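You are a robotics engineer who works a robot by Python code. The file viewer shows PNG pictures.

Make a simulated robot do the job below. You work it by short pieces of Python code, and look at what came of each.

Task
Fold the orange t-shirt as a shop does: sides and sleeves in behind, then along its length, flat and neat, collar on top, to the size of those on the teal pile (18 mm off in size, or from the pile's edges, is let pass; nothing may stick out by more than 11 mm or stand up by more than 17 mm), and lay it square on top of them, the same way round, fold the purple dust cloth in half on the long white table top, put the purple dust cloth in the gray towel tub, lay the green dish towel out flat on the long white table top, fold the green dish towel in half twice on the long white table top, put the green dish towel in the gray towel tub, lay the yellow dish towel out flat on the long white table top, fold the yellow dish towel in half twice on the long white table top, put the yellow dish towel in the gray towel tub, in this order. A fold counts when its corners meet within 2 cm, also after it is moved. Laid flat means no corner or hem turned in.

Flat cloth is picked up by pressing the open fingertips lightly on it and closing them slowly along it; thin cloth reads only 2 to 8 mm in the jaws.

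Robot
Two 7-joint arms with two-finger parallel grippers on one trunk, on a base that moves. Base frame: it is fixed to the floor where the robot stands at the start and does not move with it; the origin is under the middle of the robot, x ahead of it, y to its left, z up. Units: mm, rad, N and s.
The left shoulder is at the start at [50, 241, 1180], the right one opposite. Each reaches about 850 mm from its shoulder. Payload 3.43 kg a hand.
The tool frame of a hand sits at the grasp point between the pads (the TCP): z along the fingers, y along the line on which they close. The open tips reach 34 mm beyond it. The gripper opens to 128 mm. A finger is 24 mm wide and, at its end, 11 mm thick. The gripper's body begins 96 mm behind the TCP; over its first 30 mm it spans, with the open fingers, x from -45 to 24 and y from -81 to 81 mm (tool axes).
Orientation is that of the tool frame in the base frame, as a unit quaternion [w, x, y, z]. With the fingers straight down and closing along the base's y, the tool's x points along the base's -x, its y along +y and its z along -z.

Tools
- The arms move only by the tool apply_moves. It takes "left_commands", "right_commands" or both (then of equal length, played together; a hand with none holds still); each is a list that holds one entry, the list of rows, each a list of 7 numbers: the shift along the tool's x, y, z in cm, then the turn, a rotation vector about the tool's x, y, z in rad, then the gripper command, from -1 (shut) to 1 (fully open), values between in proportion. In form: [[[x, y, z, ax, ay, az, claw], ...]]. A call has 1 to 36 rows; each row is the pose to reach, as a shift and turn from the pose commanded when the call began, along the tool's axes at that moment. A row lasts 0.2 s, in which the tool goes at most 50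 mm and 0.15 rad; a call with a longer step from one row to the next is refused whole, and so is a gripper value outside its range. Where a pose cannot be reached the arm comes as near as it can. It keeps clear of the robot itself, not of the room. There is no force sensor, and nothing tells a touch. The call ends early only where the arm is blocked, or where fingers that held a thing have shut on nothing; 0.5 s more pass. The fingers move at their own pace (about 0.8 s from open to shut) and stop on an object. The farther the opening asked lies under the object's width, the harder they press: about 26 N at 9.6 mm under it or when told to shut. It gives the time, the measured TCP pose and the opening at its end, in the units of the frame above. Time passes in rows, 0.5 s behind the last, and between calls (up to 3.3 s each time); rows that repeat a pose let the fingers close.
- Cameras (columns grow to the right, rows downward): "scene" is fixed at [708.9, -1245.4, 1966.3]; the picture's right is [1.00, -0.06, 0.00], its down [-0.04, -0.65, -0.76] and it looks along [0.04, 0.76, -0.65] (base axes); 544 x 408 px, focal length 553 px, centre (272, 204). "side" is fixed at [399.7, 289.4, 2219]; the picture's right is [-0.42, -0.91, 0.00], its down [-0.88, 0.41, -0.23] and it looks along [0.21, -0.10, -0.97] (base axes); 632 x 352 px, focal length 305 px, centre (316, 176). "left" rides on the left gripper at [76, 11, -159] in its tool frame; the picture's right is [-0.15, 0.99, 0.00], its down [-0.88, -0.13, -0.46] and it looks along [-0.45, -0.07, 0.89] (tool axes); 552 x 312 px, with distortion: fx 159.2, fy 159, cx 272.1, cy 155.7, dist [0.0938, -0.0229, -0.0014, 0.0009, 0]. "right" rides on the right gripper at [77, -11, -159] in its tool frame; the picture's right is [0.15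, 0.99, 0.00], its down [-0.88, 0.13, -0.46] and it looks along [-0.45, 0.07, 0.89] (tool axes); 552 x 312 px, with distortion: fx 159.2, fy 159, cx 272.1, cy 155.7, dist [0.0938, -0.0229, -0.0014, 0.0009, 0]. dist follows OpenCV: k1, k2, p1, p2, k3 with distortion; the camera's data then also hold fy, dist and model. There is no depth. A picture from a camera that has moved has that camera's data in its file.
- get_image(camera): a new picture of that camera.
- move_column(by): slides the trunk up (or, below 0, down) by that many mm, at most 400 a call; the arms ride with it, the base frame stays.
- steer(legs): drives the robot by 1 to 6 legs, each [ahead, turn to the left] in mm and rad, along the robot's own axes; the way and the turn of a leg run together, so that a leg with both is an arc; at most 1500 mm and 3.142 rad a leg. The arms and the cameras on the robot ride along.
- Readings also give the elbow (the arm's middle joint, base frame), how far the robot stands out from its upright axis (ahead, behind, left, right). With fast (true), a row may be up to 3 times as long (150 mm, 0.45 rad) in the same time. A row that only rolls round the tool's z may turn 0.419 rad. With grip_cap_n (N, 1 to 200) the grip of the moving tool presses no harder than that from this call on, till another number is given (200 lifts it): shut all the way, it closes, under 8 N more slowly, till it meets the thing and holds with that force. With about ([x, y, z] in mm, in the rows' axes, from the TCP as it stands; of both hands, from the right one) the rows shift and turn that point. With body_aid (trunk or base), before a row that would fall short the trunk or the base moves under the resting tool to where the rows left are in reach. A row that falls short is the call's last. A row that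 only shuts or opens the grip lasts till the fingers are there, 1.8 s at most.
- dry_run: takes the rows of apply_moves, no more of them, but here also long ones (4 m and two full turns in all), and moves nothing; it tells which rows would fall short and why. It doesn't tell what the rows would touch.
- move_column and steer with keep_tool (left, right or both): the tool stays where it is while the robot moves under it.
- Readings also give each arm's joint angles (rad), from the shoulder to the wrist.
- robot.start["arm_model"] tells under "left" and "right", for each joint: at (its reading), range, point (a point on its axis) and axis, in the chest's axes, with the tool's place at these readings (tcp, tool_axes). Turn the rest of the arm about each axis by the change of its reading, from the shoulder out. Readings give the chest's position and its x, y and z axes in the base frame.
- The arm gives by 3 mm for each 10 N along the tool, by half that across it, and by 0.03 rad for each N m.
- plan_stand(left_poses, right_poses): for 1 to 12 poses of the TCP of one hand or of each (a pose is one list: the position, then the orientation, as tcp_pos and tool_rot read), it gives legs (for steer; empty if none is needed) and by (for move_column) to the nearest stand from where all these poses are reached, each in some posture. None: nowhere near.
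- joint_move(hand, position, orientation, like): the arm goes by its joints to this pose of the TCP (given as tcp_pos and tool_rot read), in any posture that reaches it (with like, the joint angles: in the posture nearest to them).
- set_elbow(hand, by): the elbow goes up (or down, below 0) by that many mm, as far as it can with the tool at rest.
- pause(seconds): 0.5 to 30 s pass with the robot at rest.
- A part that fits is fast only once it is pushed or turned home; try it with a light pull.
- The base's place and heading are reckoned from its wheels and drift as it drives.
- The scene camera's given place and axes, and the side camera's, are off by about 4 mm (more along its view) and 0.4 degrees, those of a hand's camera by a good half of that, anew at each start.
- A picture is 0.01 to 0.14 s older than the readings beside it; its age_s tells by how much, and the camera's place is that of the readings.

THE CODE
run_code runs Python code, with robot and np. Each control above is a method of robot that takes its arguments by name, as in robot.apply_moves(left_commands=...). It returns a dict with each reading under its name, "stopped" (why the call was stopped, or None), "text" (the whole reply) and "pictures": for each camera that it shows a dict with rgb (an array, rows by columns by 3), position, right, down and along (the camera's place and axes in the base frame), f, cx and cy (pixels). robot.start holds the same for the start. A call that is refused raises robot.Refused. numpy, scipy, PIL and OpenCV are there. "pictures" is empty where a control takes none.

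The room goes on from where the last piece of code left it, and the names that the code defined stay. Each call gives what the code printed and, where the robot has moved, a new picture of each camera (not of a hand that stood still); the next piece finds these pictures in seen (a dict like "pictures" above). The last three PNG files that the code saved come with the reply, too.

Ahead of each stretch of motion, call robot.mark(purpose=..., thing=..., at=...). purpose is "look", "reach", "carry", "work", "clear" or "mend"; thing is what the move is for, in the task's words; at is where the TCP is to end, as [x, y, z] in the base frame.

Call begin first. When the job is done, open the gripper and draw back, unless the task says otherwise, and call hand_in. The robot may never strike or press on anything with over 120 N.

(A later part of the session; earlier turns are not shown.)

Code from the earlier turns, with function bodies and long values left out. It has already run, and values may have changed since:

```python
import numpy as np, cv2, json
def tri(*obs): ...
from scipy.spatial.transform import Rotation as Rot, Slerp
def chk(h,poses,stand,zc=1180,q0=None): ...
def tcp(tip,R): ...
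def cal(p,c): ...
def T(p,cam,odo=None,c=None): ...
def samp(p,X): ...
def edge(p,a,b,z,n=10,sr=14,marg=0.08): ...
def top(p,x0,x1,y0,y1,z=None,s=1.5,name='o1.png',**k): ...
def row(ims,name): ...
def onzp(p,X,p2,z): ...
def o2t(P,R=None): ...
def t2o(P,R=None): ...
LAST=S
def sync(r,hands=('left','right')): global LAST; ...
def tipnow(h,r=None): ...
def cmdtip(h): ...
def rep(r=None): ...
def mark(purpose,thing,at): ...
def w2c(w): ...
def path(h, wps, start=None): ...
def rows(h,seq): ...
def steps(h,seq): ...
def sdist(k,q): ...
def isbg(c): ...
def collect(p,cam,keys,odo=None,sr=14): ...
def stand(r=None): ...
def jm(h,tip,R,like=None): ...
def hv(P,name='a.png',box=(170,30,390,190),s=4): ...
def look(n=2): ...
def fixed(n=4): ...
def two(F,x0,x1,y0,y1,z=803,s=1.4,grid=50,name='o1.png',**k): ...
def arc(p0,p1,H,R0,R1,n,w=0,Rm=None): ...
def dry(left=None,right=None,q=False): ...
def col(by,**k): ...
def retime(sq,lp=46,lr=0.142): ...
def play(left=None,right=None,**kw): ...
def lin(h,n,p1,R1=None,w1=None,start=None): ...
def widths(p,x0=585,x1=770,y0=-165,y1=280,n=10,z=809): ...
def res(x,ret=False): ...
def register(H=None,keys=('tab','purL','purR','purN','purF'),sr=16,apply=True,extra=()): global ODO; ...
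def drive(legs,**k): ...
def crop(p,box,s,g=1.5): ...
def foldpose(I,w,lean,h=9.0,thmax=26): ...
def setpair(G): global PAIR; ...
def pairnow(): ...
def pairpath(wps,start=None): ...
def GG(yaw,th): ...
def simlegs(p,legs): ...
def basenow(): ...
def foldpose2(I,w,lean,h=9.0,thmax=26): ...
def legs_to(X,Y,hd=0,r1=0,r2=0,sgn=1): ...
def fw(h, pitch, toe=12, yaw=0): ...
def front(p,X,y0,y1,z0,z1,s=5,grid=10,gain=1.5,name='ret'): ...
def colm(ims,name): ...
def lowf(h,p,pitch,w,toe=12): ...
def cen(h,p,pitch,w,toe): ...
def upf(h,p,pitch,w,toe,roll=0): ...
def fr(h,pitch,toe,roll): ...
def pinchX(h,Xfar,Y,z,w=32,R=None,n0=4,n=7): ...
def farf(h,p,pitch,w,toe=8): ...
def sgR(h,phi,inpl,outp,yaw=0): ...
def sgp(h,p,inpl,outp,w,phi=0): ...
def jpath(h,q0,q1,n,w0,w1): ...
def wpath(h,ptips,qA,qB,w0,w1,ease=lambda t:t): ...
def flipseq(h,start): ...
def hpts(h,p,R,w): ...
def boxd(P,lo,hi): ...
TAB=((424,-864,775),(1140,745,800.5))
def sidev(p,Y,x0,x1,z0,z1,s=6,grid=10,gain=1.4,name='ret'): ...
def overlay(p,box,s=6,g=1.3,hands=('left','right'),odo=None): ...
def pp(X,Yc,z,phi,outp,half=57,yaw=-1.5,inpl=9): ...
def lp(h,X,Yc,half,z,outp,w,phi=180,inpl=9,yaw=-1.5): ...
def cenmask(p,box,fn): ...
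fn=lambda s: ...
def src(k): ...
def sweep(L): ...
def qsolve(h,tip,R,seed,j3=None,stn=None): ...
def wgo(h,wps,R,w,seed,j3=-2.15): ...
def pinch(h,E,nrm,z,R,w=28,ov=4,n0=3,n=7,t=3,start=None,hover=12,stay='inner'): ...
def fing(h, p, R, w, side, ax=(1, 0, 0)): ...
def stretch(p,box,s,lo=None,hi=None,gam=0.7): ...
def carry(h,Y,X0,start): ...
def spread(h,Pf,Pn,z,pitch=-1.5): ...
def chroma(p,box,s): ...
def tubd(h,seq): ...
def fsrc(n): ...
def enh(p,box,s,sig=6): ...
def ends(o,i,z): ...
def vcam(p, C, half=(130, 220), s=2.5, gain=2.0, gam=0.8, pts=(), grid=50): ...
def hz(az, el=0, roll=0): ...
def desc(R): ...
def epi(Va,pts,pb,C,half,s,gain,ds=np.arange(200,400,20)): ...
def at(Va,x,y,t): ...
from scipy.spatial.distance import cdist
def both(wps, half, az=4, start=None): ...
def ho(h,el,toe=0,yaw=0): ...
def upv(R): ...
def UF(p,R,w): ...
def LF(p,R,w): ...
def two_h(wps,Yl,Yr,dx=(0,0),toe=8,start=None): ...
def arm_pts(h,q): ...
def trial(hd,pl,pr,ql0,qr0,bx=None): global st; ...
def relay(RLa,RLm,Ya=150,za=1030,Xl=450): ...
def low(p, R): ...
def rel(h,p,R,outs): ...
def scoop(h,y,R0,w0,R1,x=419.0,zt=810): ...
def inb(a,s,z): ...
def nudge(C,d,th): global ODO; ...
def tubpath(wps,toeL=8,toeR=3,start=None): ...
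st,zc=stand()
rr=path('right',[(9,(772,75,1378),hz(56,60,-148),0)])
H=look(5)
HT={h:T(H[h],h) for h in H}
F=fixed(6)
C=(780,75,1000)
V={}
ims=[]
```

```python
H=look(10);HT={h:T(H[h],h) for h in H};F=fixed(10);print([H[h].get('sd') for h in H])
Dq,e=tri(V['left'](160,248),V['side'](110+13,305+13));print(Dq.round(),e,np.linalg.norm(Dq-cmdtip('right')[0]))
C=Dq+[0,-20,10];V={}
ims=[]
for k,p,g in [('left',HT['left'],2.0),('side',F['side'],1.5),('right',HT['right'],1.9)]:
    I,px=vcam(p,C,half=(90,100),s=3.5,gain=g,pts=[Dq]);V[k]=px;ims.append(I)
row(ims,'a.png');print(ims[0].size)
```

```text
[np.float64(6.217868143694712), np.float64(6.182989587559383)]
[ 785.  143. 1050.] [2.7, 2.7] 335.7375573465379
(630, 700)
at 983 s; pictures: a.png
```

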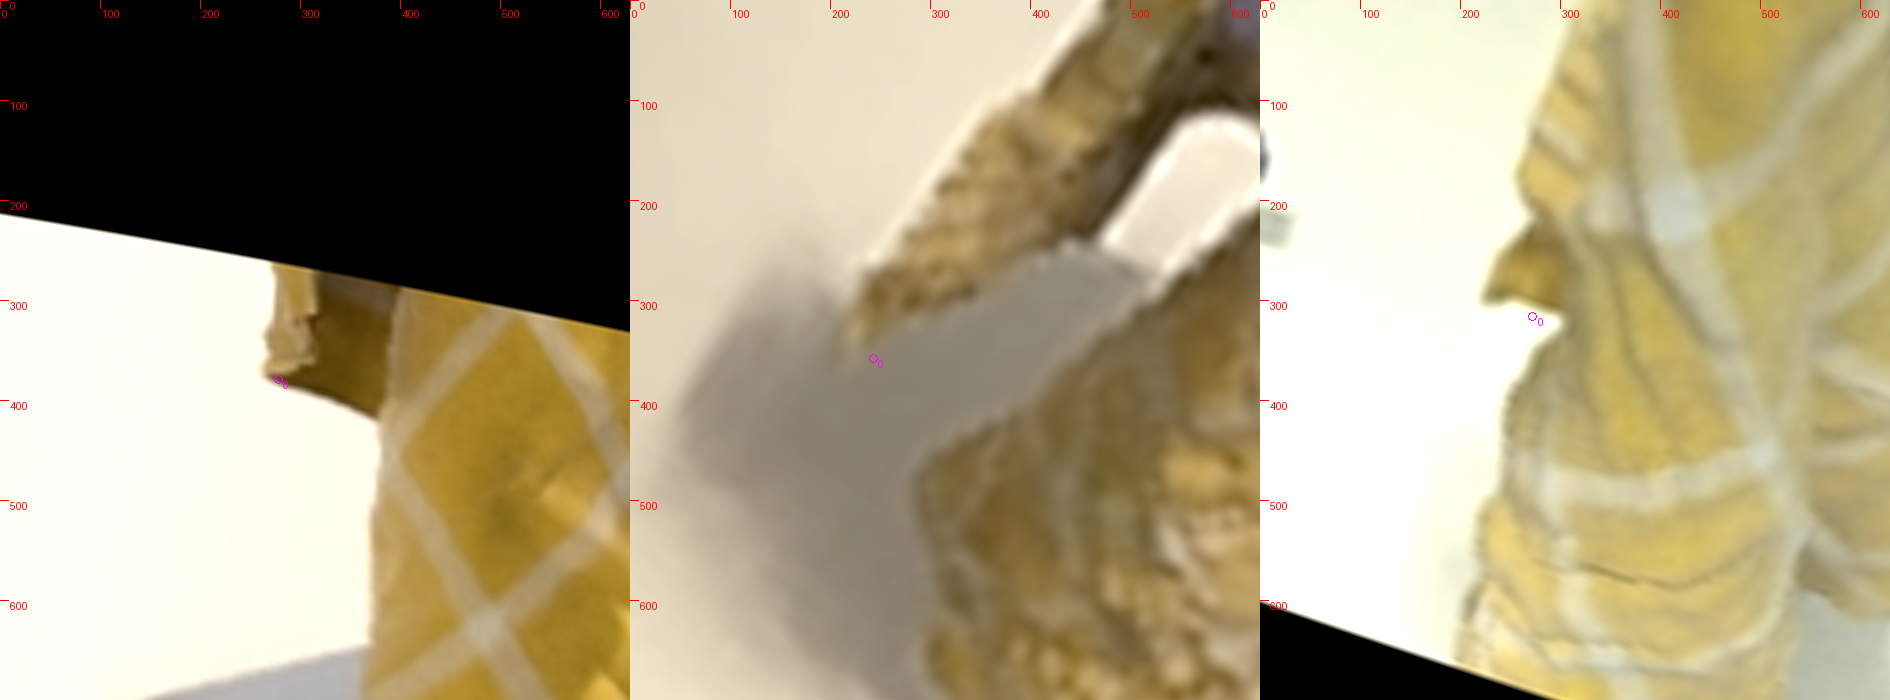

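```python
L_,D_,R_=[V[k] for k in('left','side','right')]
print(tri(L_(268,375),R_(225,300)));print(tri(L_(312,362),R_(225,300)));print(tri(L_(268,375),D_(217+22,350+22)));print(tri(L_(312,362),D_(217+22,350+22)))
I,px=epi(L_,[(268,375),(312,362),(380,418),(275,265),(318,300)],HT['right'],C,(90,100),4.2,1.9,ds=np.arange(240,360,15))
I2,px2=epi(L_,[(268,375),(312,362),(380,418),(275,265),(318,300)],F['side'],C,(90,100),4.2,1.5,ds=np.arange(240,360,15))
row([I,I2],'a.png');print(HT['left']['position'])
```

```text
(array([ 778.181,  157.136, 1048.792]), [1.1, 1.1])
(array([ 772.847,  151.837, 1054.228]), [3.4, 3.4])
(array([ 783.069,  145.829, 1049.786]), [2.9, 2.9])
(array([ 776.988,  143.341, 1054.333]), [2.5, 2.5])
[ 615.452  418.95  1020.342]
at 983 s; pictures: a.png
```

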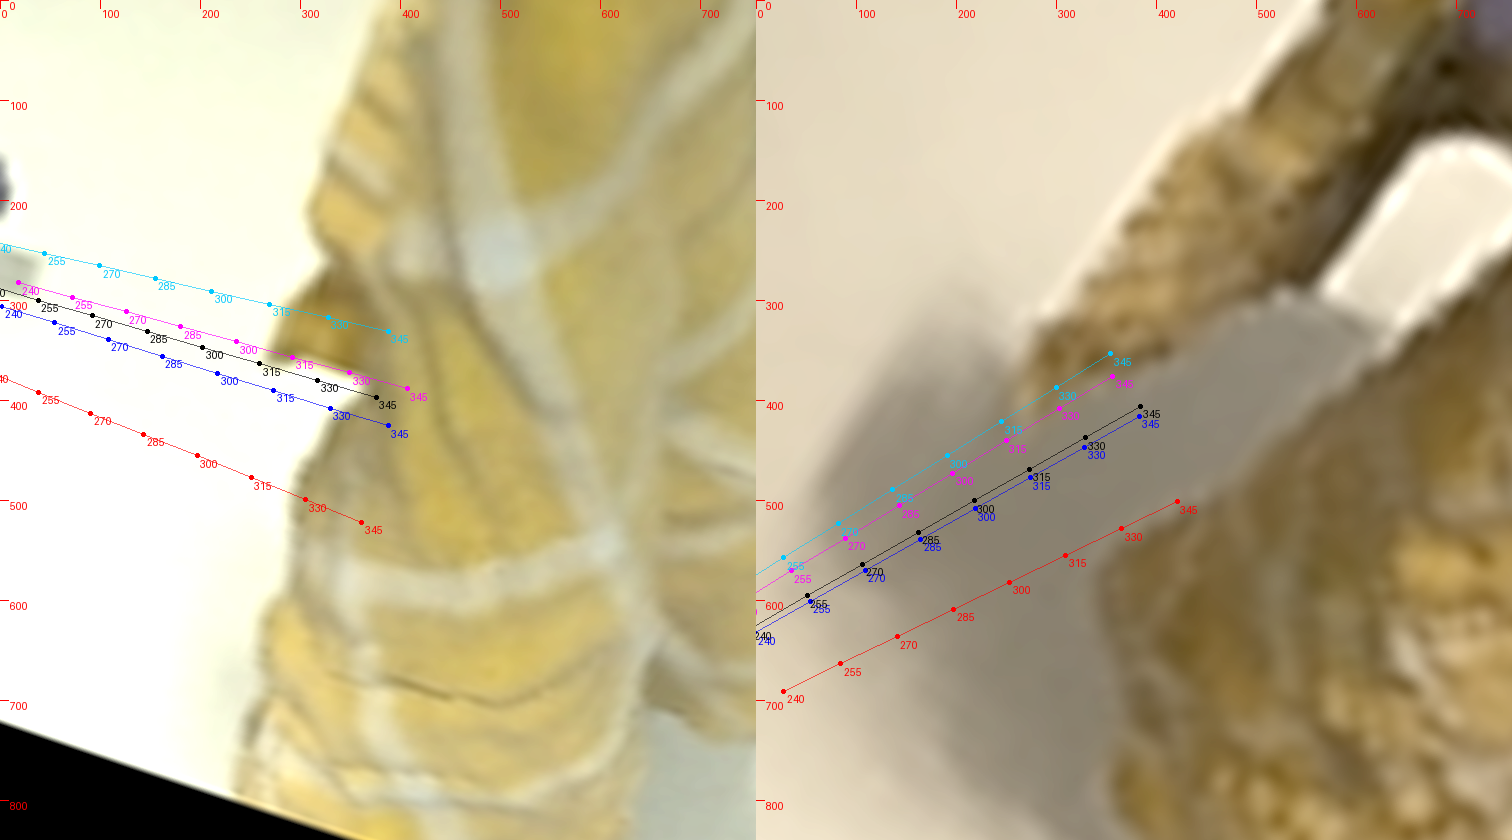

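```python
Dq=np.array([779,152,1050.])
Rl=hz(-68,2,0)
l=path('left',[(8,Dq-62*Rl[:,2]+[0,0,14],Rl,66)])
_=chk('left',[(tcp(*x[:2]),x[1]) for x in l[3::4]],st,zc,LAST['left_joint angles'])
assert dry(l)
mark('reach','yellow dish towel corner',tcp(Dq+25*Rl[:,2]+[0,0,16],Rl))
play(l)
H=look(10);HT={h:T(H[h],h) for h in H};F=fixed(8);print([H[h].get('sd') for h in H])
C=Dq+[0,-15,25];V={}
ims=[]
for k,p,g in [('left',HT['left'],2.0),('side',F['side'],1.5),('right',HT['right'],1.9)]:
    I,px=vcam(p,C,half=(75,90),s=4.2,gain=g,pts=[Dq]);V[k]=px;ims.append(I)
row(ims,'a.png');print(ims[0].size)
```

```text
left [ 733.  274. 1000.] err 0.0 0.0 q [ 0.23  0.74 -0.43  1.84 -1.12  0.55 -1.23] elb [344. 610. 988.]
left [ 743.  241. 1067.] err 0.0 0.0 q [ 0.49  0.72 -0.52  1.8  -1.11  0.68 -1.09] elb [ 400.  604. 1009.]
left steps (np.float64(27.8), 0.058) every row is in reach
t 985.2 stopped None | base [214. 168.] -0.4 chest z 1213.0
  left tip [ 755.   208.8 1065.9] err [-0.8 -0.6 -0.3] w 65.5 q [ 0.49  0.71 -0.52  1.8  -1.12  0.69 -1.08] elb [ 399.  602. 1007.]
  right tip [ 772.    74.9 1377.8] err [-0.  -0.1 -0.2] w 1.9 q [ 2.19  0.26 -1.18  0.71 -1.34  1.87 -2.86] elb [ 511. -136. 1396.]
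[np.float64(3.8649121178027386), np.float64(5.922671125891988)]
(630, 756)
at 986 s; pictures: scene, left, side, a.png
```

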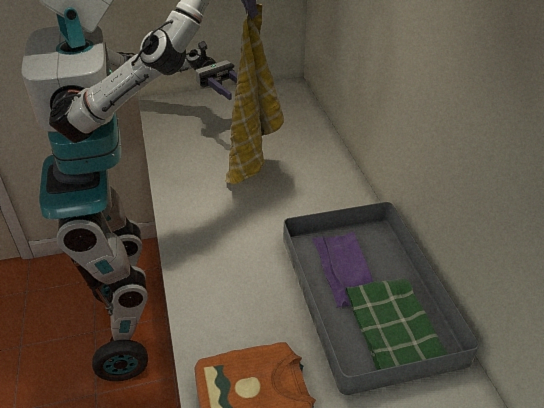

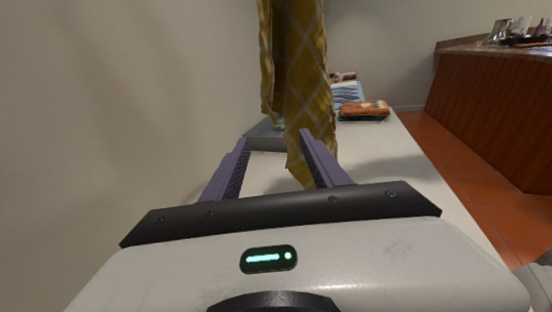

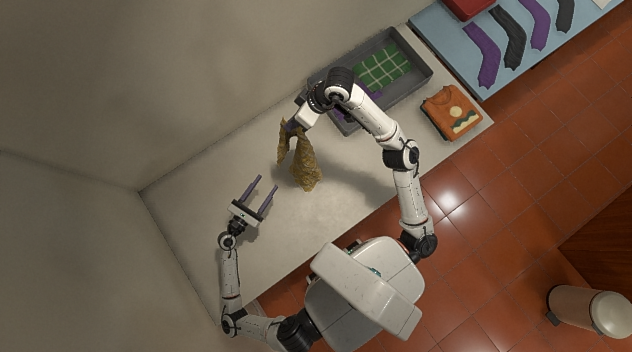

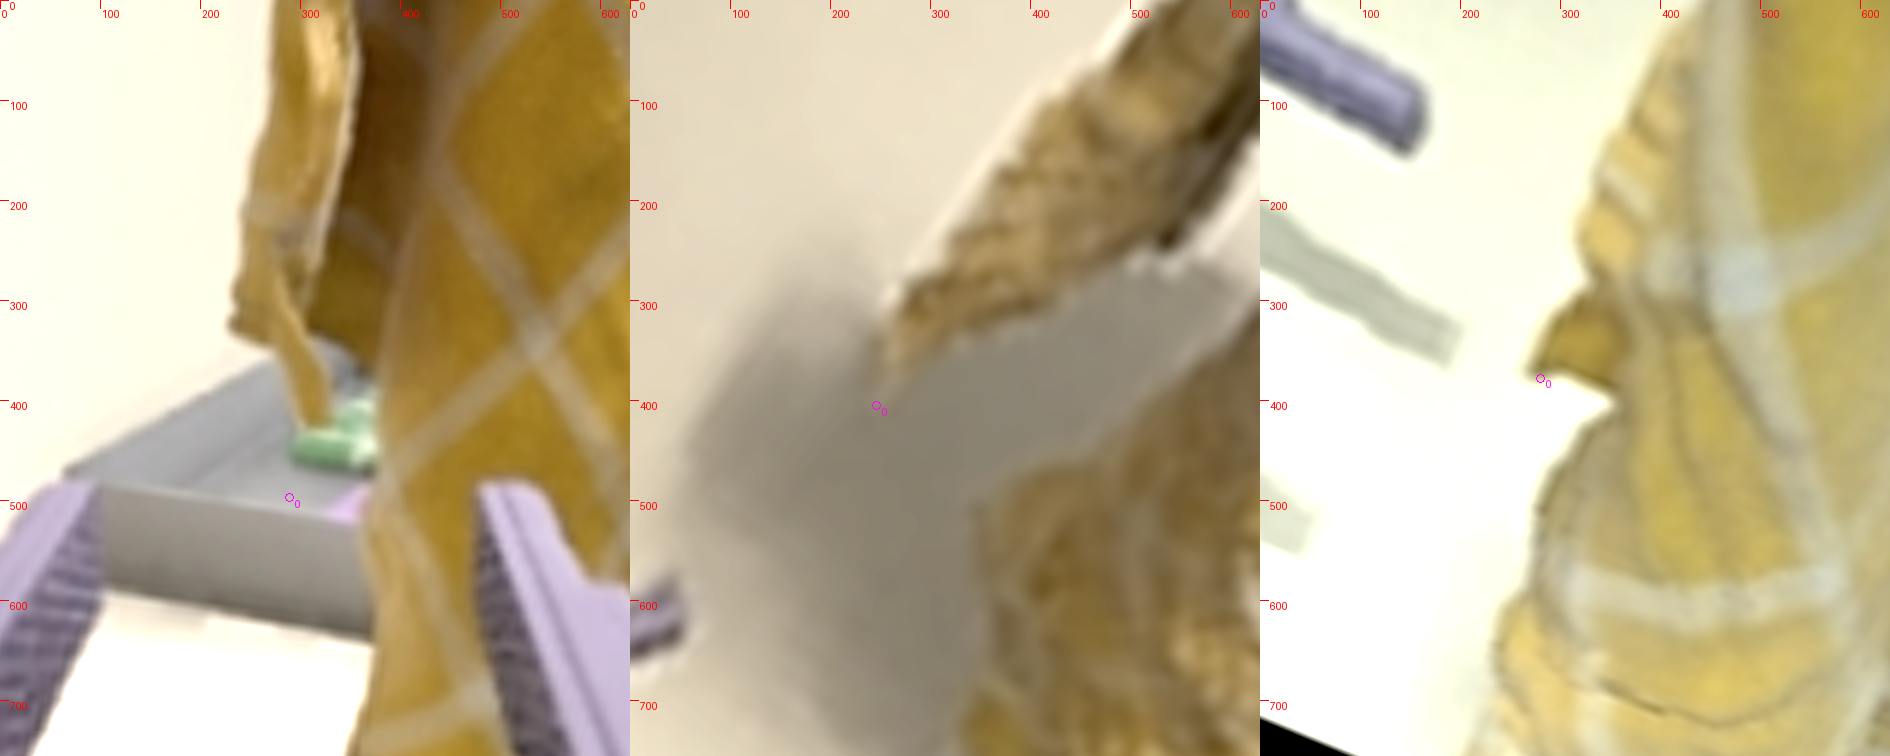

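```python
H=look(24);HT={h:T(H[h],h) for h in H}
p0,Rq=cmdtip('left')
L_,D_,R_=[V[k] for k in('left','side','right')]
Dn,e=tri(L_(318,428),R_(268,375));print(Dn.round(1),e,(Rq.T@(Dn-p0)).round(1))
Dn2,e=tri(L_(318,428),D_(248+26,390+26));print(Dn2.round(1),e,(Rq.T@(Dn2-p0)).round(1))
I,px=vcam(HT['left'],Dq+[0,-10,70],half=(55,95),s=5.5,gain=2.2)
I2,_=epi(L_,[(318,428),(275,350),(230,325),(272,250),(320,250),(355,50)],HT['right'],C,(75,95),5.5,1.9,ds=np.arange(225,330,15))
row([I,I2],'a.png');print(np.linalg.norm(Dn-HT['left']['position']))
```

```text
[ 773.1  148.  1066.3] [0.5, 0.5] [ 2.4  7.  63.5]
[ 773.1  146.6 1065.8] [1.1, 1.1] [ 1.9  7.5 64.8]
269.5407854628971
at 986 s; pictures: a.png
```

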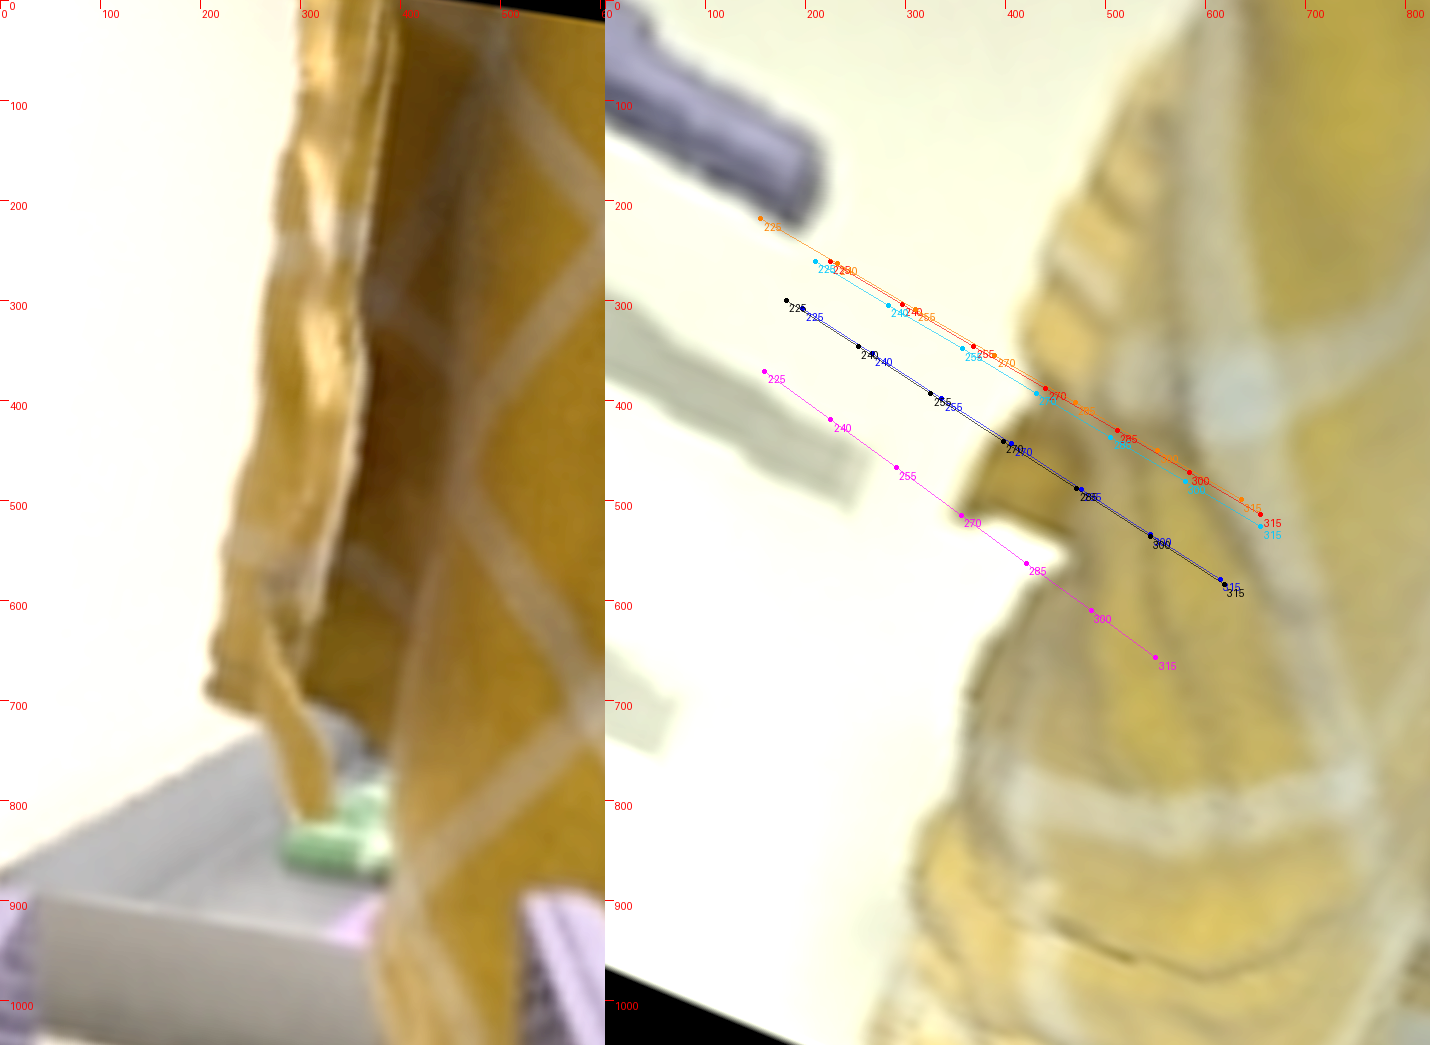

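```python
tg=p0+Rq@np.array([19,2,92.])
l=path('left',[(5,tg,Rq,42)]);l+=lin('left',2,tg,Rq,0,start=l[-1])+[(tg,Rq,0)]*2
assert dry(l)
play(l)
H=look(8);F=fixed(6);HT={h:T(H[h],h) for h in H}
row([stretch(H['left'],(210,20,340,190),5,3,140),vcam(HT['right'],tg,half=(70,80),s=5,gain=1.8)[0],vcam(F['side'],tg,half=(60,80),s=5,gain=1.6)[0]],'a.png')
```

```text
left steps (np.float64(27.8), 0.0) every row is in reach
t 989.1 stopped None | base [214. 168.] -0.4 chest z 1213.0
  left tip [ 788.2  121.9 1081.9] err [-0.4 -0.9 -0. ] w 1.9 q [ 0.7   0.52 -0.71  1.68 -1.31  0.58 -0.92] elb [ 460.  550. 1012.]
  right tip [ 772.2   74.9 1377.7] err [ 0.2 -0.1 -0.3] w 1.9 q [ 2.19  0.26 -1.18  0.71 -1.34  1.87 -2.86] elb [ 511. -136. 1396.]
at 989 s; pictures: scene, left, side, a.png
```

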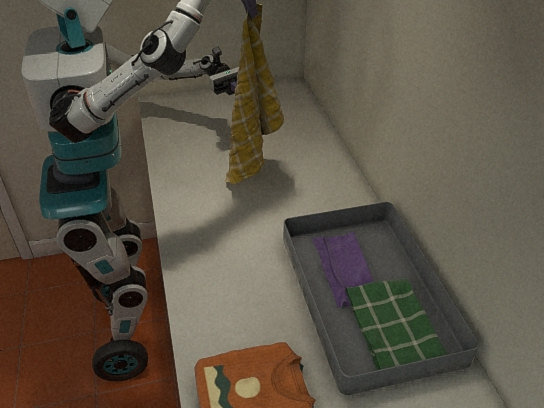

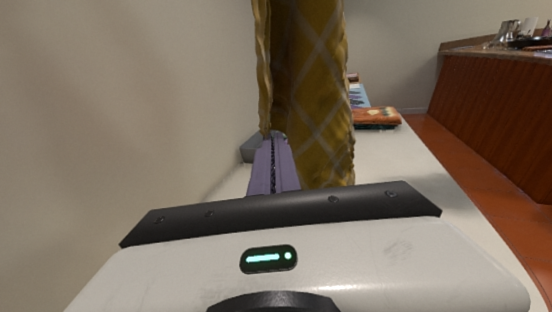

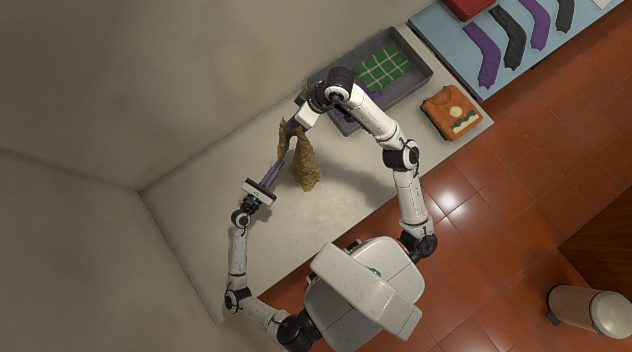

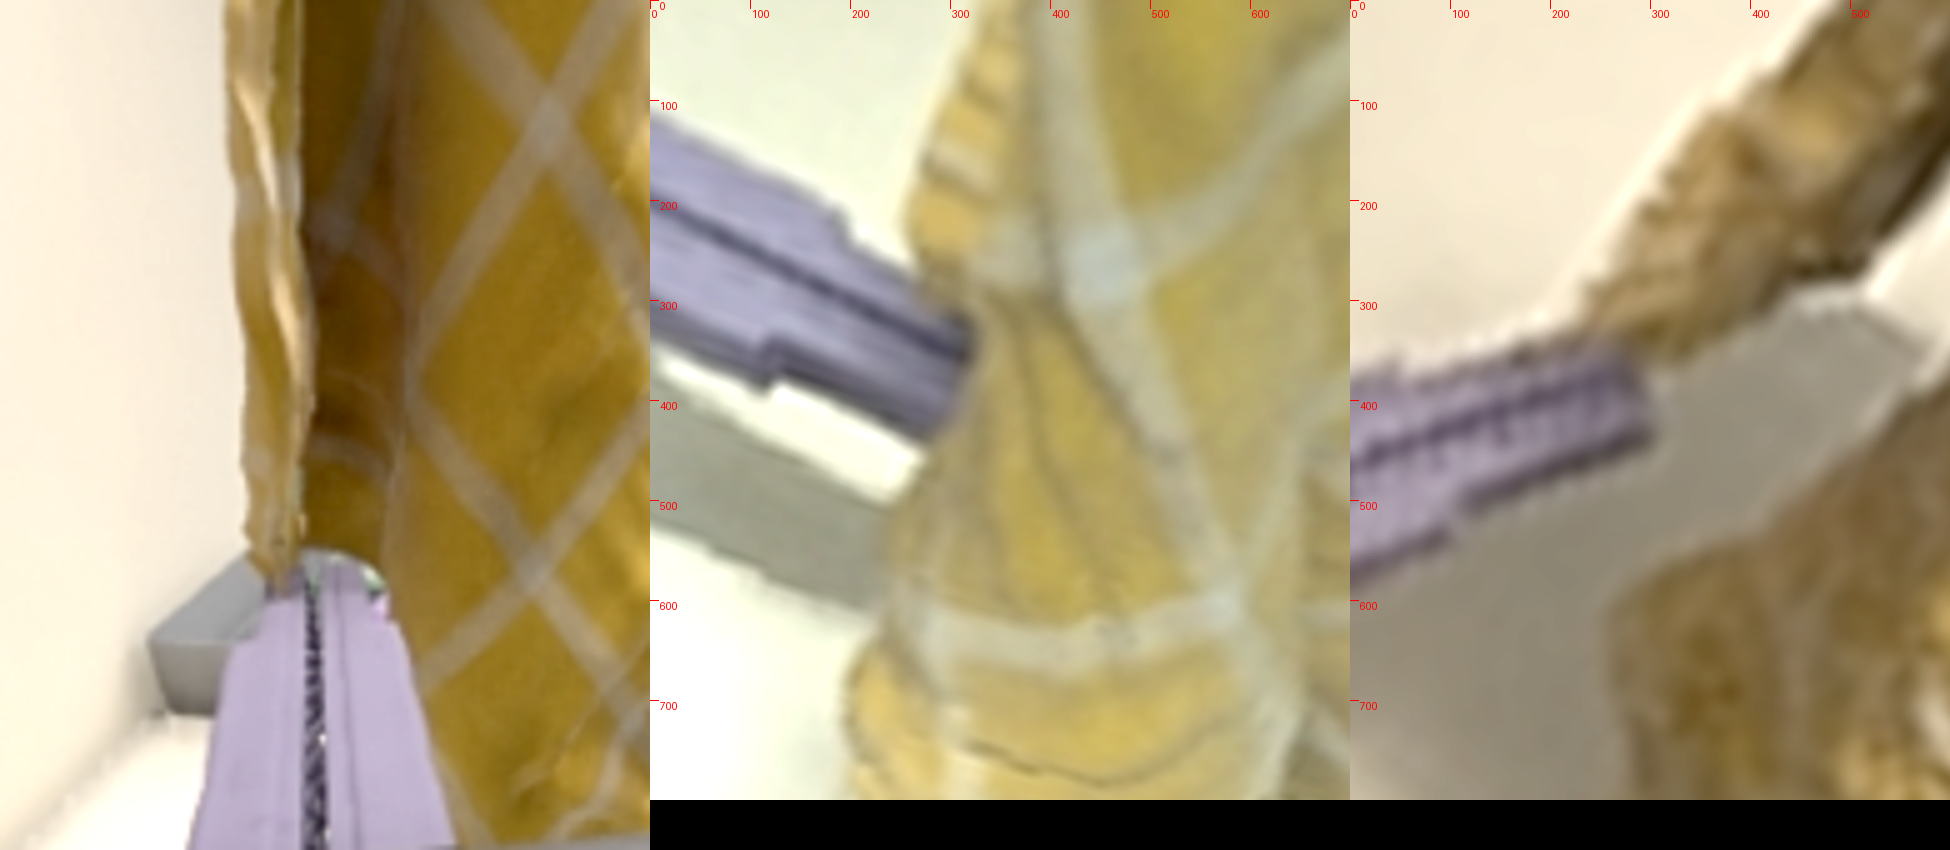

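```python
H=look(30);F=fixed(16);HT={h:T(H[h],h) for h in H}
row([stretch(H['left'],(250,105,300,165),15,5,130,gam=0.8),vcam(HT['right'],tg,half=(40,45),s=10,gain=1.8)[0]],'a.png')
print(LAST['text'][:1500])
```

```text
t: 989.1
left_tcp_pos: [707.1, 270.6, 1083.1]
left_tool_rot: [0.345, 0.625, -0.356, 0.603]
left_gripper_width: 1.9
left_joint angles: [0.698, 0.522, -0.714, 1.679, -1.314, 0.585, -0.916]
left_elbow: [334.0, 614.0, 1012.0]
right_tcp_pos: [708.5, 176.9, 1407.1]
right_tool_rot: [0.173, -0.271, 0.927, 0.195]
right_gripper_width: 1.9
right_joint angles: [2.189, 0.258, -1.178, 0.707, -1.335, 1.871, -2.864]
right_elbow: [490.0, -56.0, 1396.0]
left joints allow a turn about the tool's z of: [2.094, -5.76]
trunk travel left (down, up): [-383.0, 18.0]
robot x, y, heading: [150.2, 198.3, 0.147]
stands out: [580.0, 280.0, 460.0, 370.0]
chest position: [154.5, 199.2, 1213.0]
chest axes: [[0.9889, 0.1485, 0.0], [-0.1485, 0.9889, 0.0], [0.0, 0.0, 1.0]]
at 989 s; pictures: a.png
```

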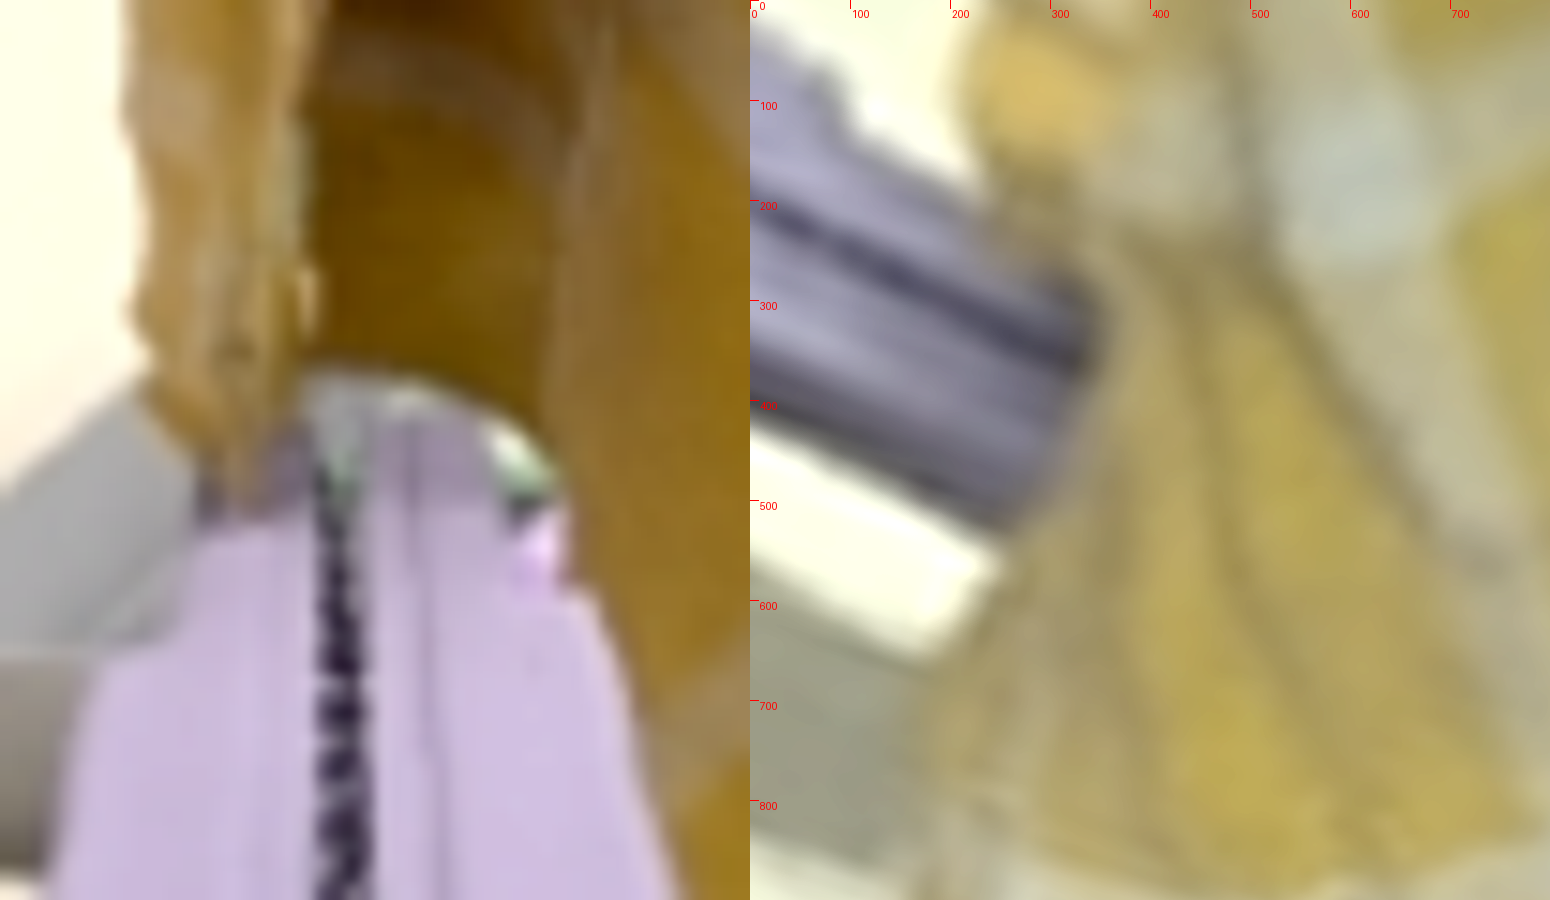

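```python
l=path('left',[(3,tg+Rq@np.array([6,0,-45.]),Rq,0)])
mark('work','yellow dish towel',tcp(*l[-1][:2]))
play(l)
H=look(10);F=fixed(6);HT={h:T(H[h],h) for h in H}
row([stretch(H['left'],(230,60,320,170),8,5,130,gam=0.8),vcam(HT['right'],tg,half=(70,80),s=5,gain=1.8)[0]],'a.png')
```

```text
t 990.2 stopped None | base [214. 168.] -0.4 chest z 1213.0
  left tip [ 771.9  163.7 1090.1] err [ 0.1 -0.6  0.6] w 1.9 q [ 0.64  0.63 -0.64  1.77 -1.24  0.63 -0.94] elb [ 436.  581. 1016.]
  right tip [ 772.3   74.8 1377.6] err [ 0.3 -0.2 -0.4] w 1.9 q [ 2.19  0.26 -1.18  0.71 -1.34  1.87 -2.86] elb [ 511. -136. 1396.]
at 992 s; pictures: scene, left, side, a.png
```

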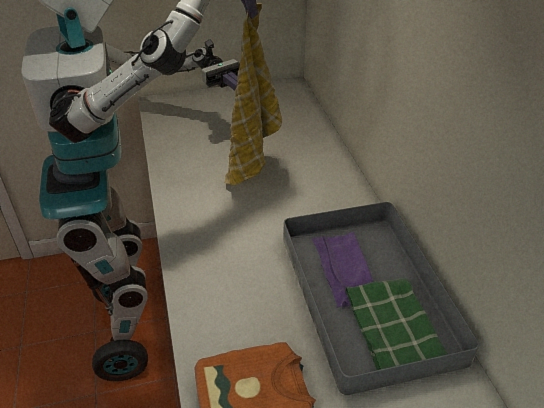

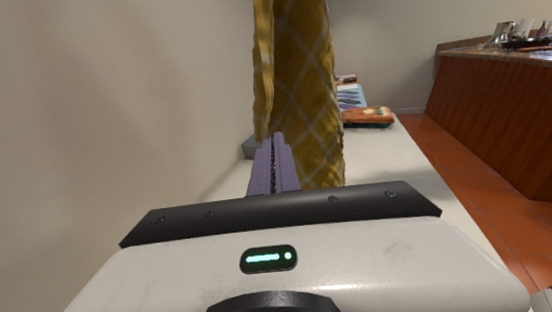

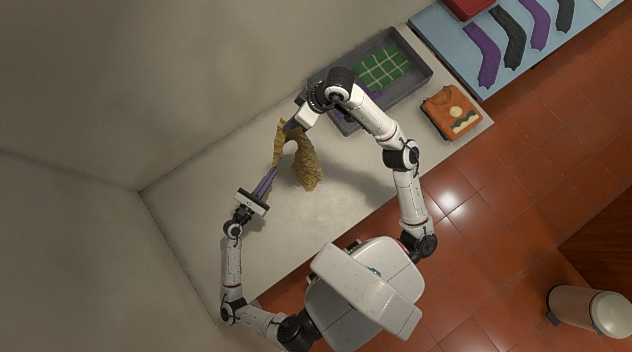

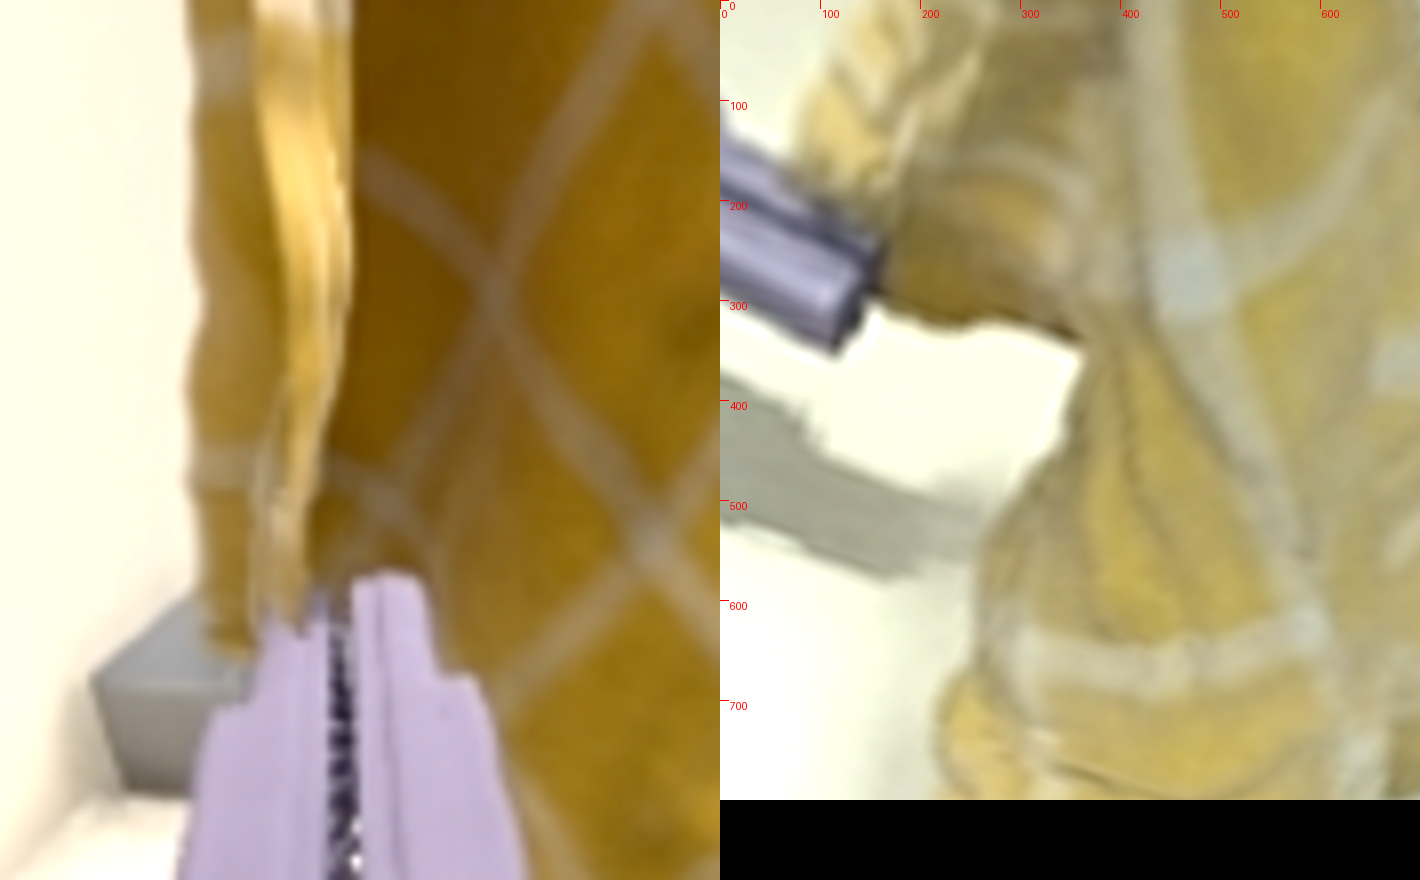

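```python
st,zc=stand()
def rollfor(tip,az,el,stn,j3,seed=[2.1,0.5,-1.3,1.2,-1.4,1.0,-2.8]):
    R_=hz(az,el,-150);q,e=qsolve('right',tip,R_,seed,j3,stn)
    return round(-150+np.degrees(-2.93-q[6])),q.round(2),round(e,3)
for tip,az,el,stn in [((900,50,1340),45,35,(st,zc)),((1000,40,1310),35,22,(st,zc)),((1000,40,1310),25,22,(st,zc)),((990,40,1230),28,28,(st,zc)),((790,40,1030),40,42,(st,zc)),((480,40,815),50,48,((-18,168,0),zc)),((480,40,815),40,50,((-18,168,0),zc)),((480,40,815),55,55,((-18,168,0),zc))]:
    for j3 in(-1.3,-1.7):
        print(tip,az,el,j3,rollfor(tip,az,el,stn,j3,[2.1 if tip[2]>1200 else 1.0,0.5,j3,1.2,-1.4,1.0,-2.8]))
```

```text
(900, 50, 1340) 45 35 -1.3 (-155, array([ 1.98,  0.53, -1.3 ,  1.  , -1.29,  1.22, -2.84]), np.float64(0.0))
(900, 50, 1340) 45 35 -1.7 (-150, array([ 2.17,  0.54, -1.7 ,  1.  , -0.95,  1.07, -2.92]), np.float64(0.0))
(1000, 40, 1310) 35 22 -1.3 (-156, array([ 1.81,  0.48, -1.3 ,  0.92, -1.42,  0.83, -2.82]), np.float64(0.0))
(1000, 40, 1310) 35 22 -1.7 (-152, array([ 1.99,  0.49, -1.7 ,  0.92, -1.05,  0.68, -2.9 ]), np.float64(0.0))
(1000, 40, 1310) 25 22 -1.3 (-180, array([ 1.81,  0.49, -1.3 ,  1.08, -1.78,  0.84, -2.4 ]), np.float64(0.0))
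(1000, 40, 1310) 25 22 -1.7 (-181, array([ 2.01,  0.51, -1.7 ,  1.08, -1.49,  0.65, -2.39]), np.float64(0.0))
(990, 40, 1230) 28 28 -1.3 (-177, array([ 1.7 ,  0.54, -1.3 ,  1.16, -1.76,  0.85, -2.46]), np.float64(0.0))
(990, 40, 1230) 28 28 -1.7 (-178, array([ 1.91,  0.55, -1.7 ,  1.16, -1.48,  0.66, -2.44]), np.float64(0.0))
(790, 40, 1030) 40 42 -1.3 (-187, array([ 1.34,  0.98, -1.3 ,  1.97, -1.91,  0.89, -2.28]), np.float64(0.0))
(790, 40, 1030) 40 42 -1.7 (-192, array([ 1.67,  0.99, -1.7 ,  1.97, -1.85,  0.71, -2.2 ]), np.float64(0.0))
(480, 40, 815) 50 48 -1.3 (-172, array([ 0.82,  0.98, -1.3 ,  1.9 , -2.13,  0.63, -2.54]), np.float64(0.0))
(480, 40, 815) 50 48 -1.7 (-183, array([ 1.14,  0.99, -1.7 ,  1.9 , -2.17,  0.48, -2.35]), np.float64(0.0))
(480, 40, 815) 40 50 -1.3 (-195, array([ 0.8 ,  0.94, -1.3 ,  1.98, -2.41,  0.76, -2.15]), np.float64(0.0))
(480, 40, 815) 40 50 -1.7 (-208, array([ 1.13,  0.96, -1.7 ,  1.98, -2.47,  0.63, -1.92]), np.float64(0.0))
(480, 40, 815) 55 55 -1.3 (-164, array([ 0.9 ,  0.92, -1.3 ,  1.84, -1.98,  0.81, -2.69]), np.float64(0.0))
(480, 40, 815) 55 55 -1.7 (-170, array([ 1.21,  0.93, -1.7 ,  1.84, -1.92,  0.63, -2.58]), np.float64(0.0))
at 992 s; pictures: none, as the robot has not moved
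```

```python
Rid=hz(90,0,90);res=[]
for az in(25,32,40,48,56):
  for el in(30,38,46):
    for j3 in(-1.5,-1.9):
        r,q,e=rollfor((480,40,815),az,el,((-18,168,0),zc),j3,[1.0,0.9,j3,1.9,-2.2,0.6,-2.4])
        R_=hz(az,el,r);ang=np.degrees(Rot.from_matrix(Rid.T@R_).magnitude())
        res.append((round(ang),az,el,j3,r,q[4:6].tolist(),round(float(boxd(hpts('right',(480,40,822),R_,0),*TAB)))))
for x in sorted(res)[:22]: print(x)
```

```text
(50, 48, 30, -1.9, -287, [-4.08, 0.18], 9)
(58, 40, 30, -1.9, -271, [-3.75, 0.38], 12)
(65, 32, 30, -1.9, -268, [-3.64, 0.61], 12)
(68, 40, 30, -1.5, -245, [-3.42, 0.31], 8)
(71, 25, 30, -1.9, -268, [-3.59, 0.8], 12)
(72, 32, 30, -1.5, -250, [-3.49, 0.53], 9)
(74, 40, 38, -1.9, -242, [-3.15, 0.41], 9)
(76, 32, 38, -1.9, -251, [-3.23, 0.62], 10)
(77, 25, 30, -1.5, -253, [-3.51, 0.72], 9)
(77, 48, 30, -1.5, -221, [-3.04, 0.1], 7)
(79, 25, 38, -1.9, -257, [-3.25, 0.8], 11)
(81, 48, 38, -1.9, -223, [-2.88, 0.21], 9)
(86, 32, 38, -1.5, -232, [-3.07, 0.62], 9)
(87, 25, 38, -1.5, -240, [-3.16, 0.79], 9)
(88, 32, 46, -1.9, -237, [-2.85, 0.67], 11)
(89, 25, 46, -1.9, -246, [-2.92, 0.83], 11)
(90, 40, 38, -1.5, -217, [-2.86, 0.43], 9)
(91, 40, 46, -1.9, -223, [-2.69, 0.51], 10)
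(91, 56, 30, -1.9, -198, [-2.55, -0.12], 9)
(98, 25, 46, -1.5, -230, [-2.86, 0.88], 10)
(99, 32, 46, -1.5, -220, [-2.74, 0.74], 10)
(103, 48, 46, -1.9, -200, [-2.39, 0.38], 11)
at 992 s; pictures: none, as the robot has not moved
```

```python
YC=175
l=path('left',[(7,(850,262,1165),hz(-48,22,30),0),(6,(935,310,1255),hz(-24,30,65),0),(7,(1005,YC+148,1318),hz(-5,28,90),0)])
rr=path('right',[(7,(850,55,1365),hz(44,46,-150),0),(6,(935,35,1335),hz(33,32,-158),0),(7,(1005,YC-148,1312),hz(25,20,-168),0)])
print([round(np.linalg.norm(a[0]-b_[0])) for a,b_ in zip(l,rr)])
print(min(round(cdist(hpts('left',*a),hpts('right',*b_)).min()) for a,b_ in zip(l,rr)))
_=chk('left',[(tcp(*x[:2]),x[1]) for x in l[1::3]],st,zc,LAST['left_joint angles'])
_=chk('right',[(tcp(*x[:2]),x[1]) for x in rr[1::3]],st,zc,LAST['right_joint angles'])
print(dry(l,rr))
```

```text
[301, 297, 293, 290, 289, 288, 288, 286, 285, 284, 285, 286, 286, 287, 288, 290, 292, 294, 295, 296]
190
left [ 768.  210. 1102.] err 0.0 0.0 q [ 0.7   0.7  -0.66  1.79 -1.31  0.62 -0.85] elb [ 442.  597. 1035.]
left [ 804.  259. 1147.] err 0.0 0.0 q [ 0.99  0.84 -0.78  1.81 -1.56  0.71 -0.64] elb [ 462.  627. 1105.]
left [ 841.  294. 1193.] err 0.0 0.0 q [ 1.25  0.82 -0.87  1.73 -1.76  0.9  -0.59] elb [ 487.  623. 1154.]
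left [ 883.  315. 1244.] err 0.0 0.0 q [ 1.48  0.71 -0.95  1.57 -1.91  1.09 -0.69] elb [ 518.  596. 1201.]
left [ 920.  323. 1284.] err 0.0 0.0 q [ 1.64  0.58 -1.03  1.38 -2.05  1.18 -0.81] elb [ 539.  562. 1241.]
left [ 957.  325. 1318.] err 0.0 0.0 q [ 1.76  0.43 -1.12  1.15 -2.17  1.2  -0.94] elb [ 553.  520. 1276.]
left [ 975.  326. 1334.] err 0.0 0.0 q [ 1.81  0.35 -1.16  1.02 -2.22  1.18 -1.  ] elb [ 558.  496. 1292.]
right [ 772.   58. 1405.] err 0.1 0.0 q [ 2.18  0.28 -1.2   0.73 -1.32  1.82 -2.86] elb [ 510. -142. 1393.]
right [ 807.   46. 1397.] err 0.0 0.0 q [ 2.12  0.36 -1.2   0.84 -1.36  1.66 -2.79] elb [ 515. -168. 1374.]
right [ 845.   35. 1385.] err 0.0 0.0 q [ 2.05  0.44 -1.2   0.94 -1.43  1.48 -2.75] elb [ 519. -189. 1352.]
right [ 886.   24. 1365.] err 0.0 0.0 q [ 1.96  0.5  -1.21  1.03 -1.51  1.28 -2.74] elb [ 524. -207. 1326.]
right [ 922.   18. 1348.] err 0.0 0.0 q [ 1.88  0.53 -1.23  1.08 -1.6   1.09 -2.74] elb [ 528. -215. 1305.]
right [ 958.   15. 1332.] err 0.0 0.0 q [ 1.82  0.53 -1.26  1.09 -1.72  0.9  -2.75] elb [ 533. -215. 1287.]
right [ 976.   13. 1324.] err 0.0 0.0 q [ 1.79  0.52 -1.29  1.09 -1.78  0.8  -2.75] elb [ 537. -213. 1278.]
left steps (np.float64(27.0), 0.125) right steps (np.float64(15.8), 0.058) every row is in reach
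True
at 992 s; pictures: scene, side
```

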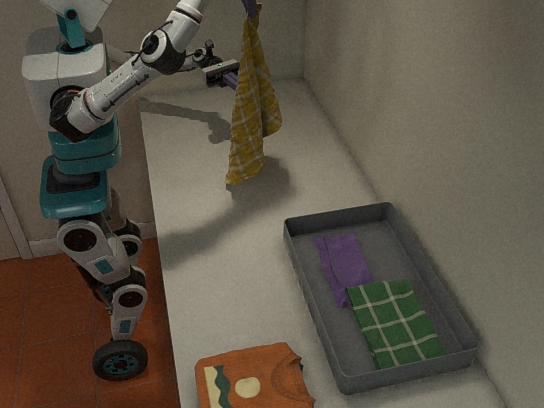

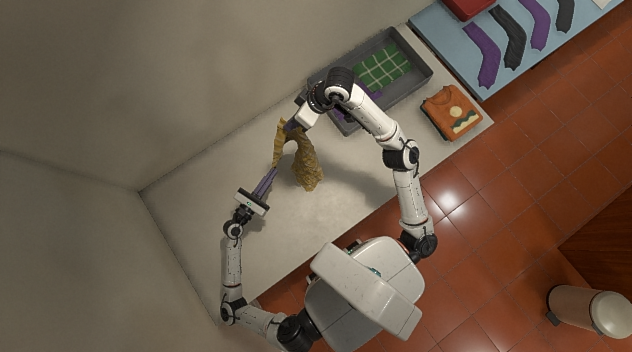

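```python
l=path('left',[(7,(850,268,1185),hz(-48,22,30),0),(6,(935,316,1285),hz(-24,28,65),0),(7,(1005,YC+148,1340),hz(-5,26,90),0)])
rr=path('right',[(7,(850,55,1382),hz(44,44,-150),0),(6,(935,35,1362),hz(33,30,-158),0),(7,(1005,YC-148,1335),hz(25,18,-168),0)])
print([round(np.linalg.norm(a[0]-b_[0])) for a,b_ in zip(l,rr)])
assert dry(l,rr)
mark('work','yellow dish towel',tcp(*l[-1][:2]))
play(l,rr)
```

```text
[301, 297, 293, 290, 289, 290, 290, 289, 289, 289, 290, 291, 291, 291, 291, 292, 293, 295, 296, 296]
left steps (np.float64(30.2), 0.125) right steps (np.float64(15.3), 0.063) every row is in reach
t 996.9 stopped None | base [214. 168.] -0.4 chest z 1211.9
  left tip [1004.7  322.6 1339.8] err [-0.3 -0.4 -0.2] w 1.9 q [ 1.83  0.33 -1.13  1.   -2.24  1.18 -1.02] elb [ 557.  492. 1297.]
  right tip [1005.3   26.8 1334. ] err [ 0.3 -0.2 -1. ] w 1.9 q [ 1.81  0.52 -1.26  1.07 -1.77  0.79 -2.76] elb [ 537. -211. 1283.]
at 997 s; pictures: scene, right, left, side
```

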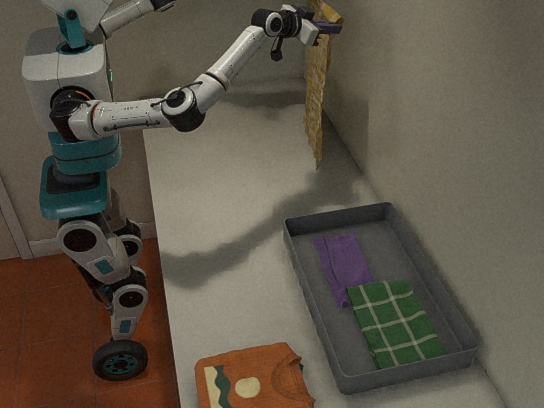

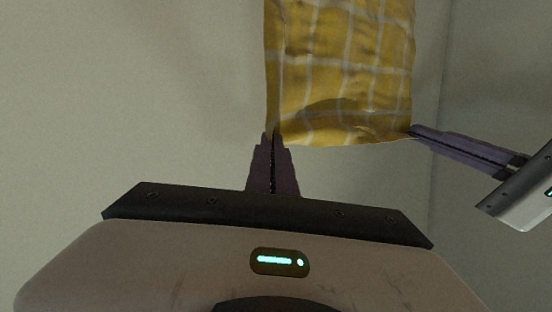

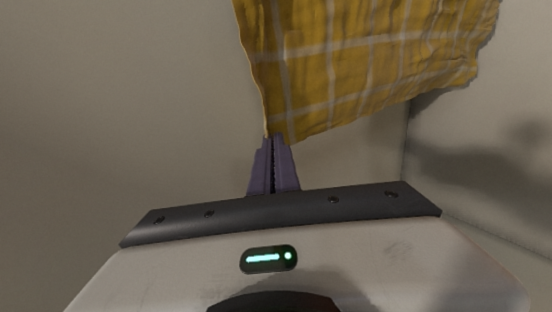

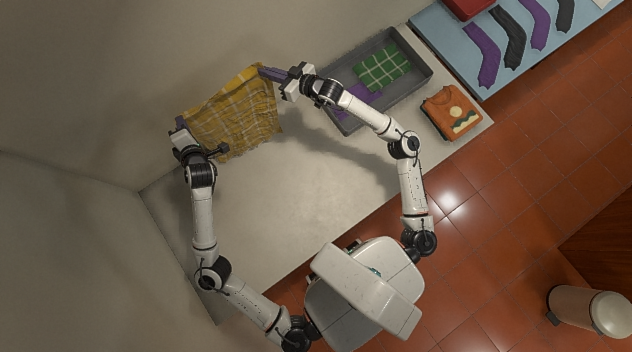

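```python
H=look(12);H=look(6);HT={h:T(H[h],h) for h in H};F=fixed(6);print([H[h].get('sd') for h in H])
row([stretch(H[h],(100,0,440,200),2.6,3,130) for h in H],'a.png')
row([front(F['side'],1005,-60,420,800,1380,s=1.5,grid=50,gain=1.6),vcam(F['scene'],(1005,175,1080),half=(200,330),s=1.3,gain=1.9)[0]],'b.png')
```

```text
[np.float64(3.462143402199382), np.float64(4.850639528675703)]
at 1000 s; pictures: a.png, b.png
```

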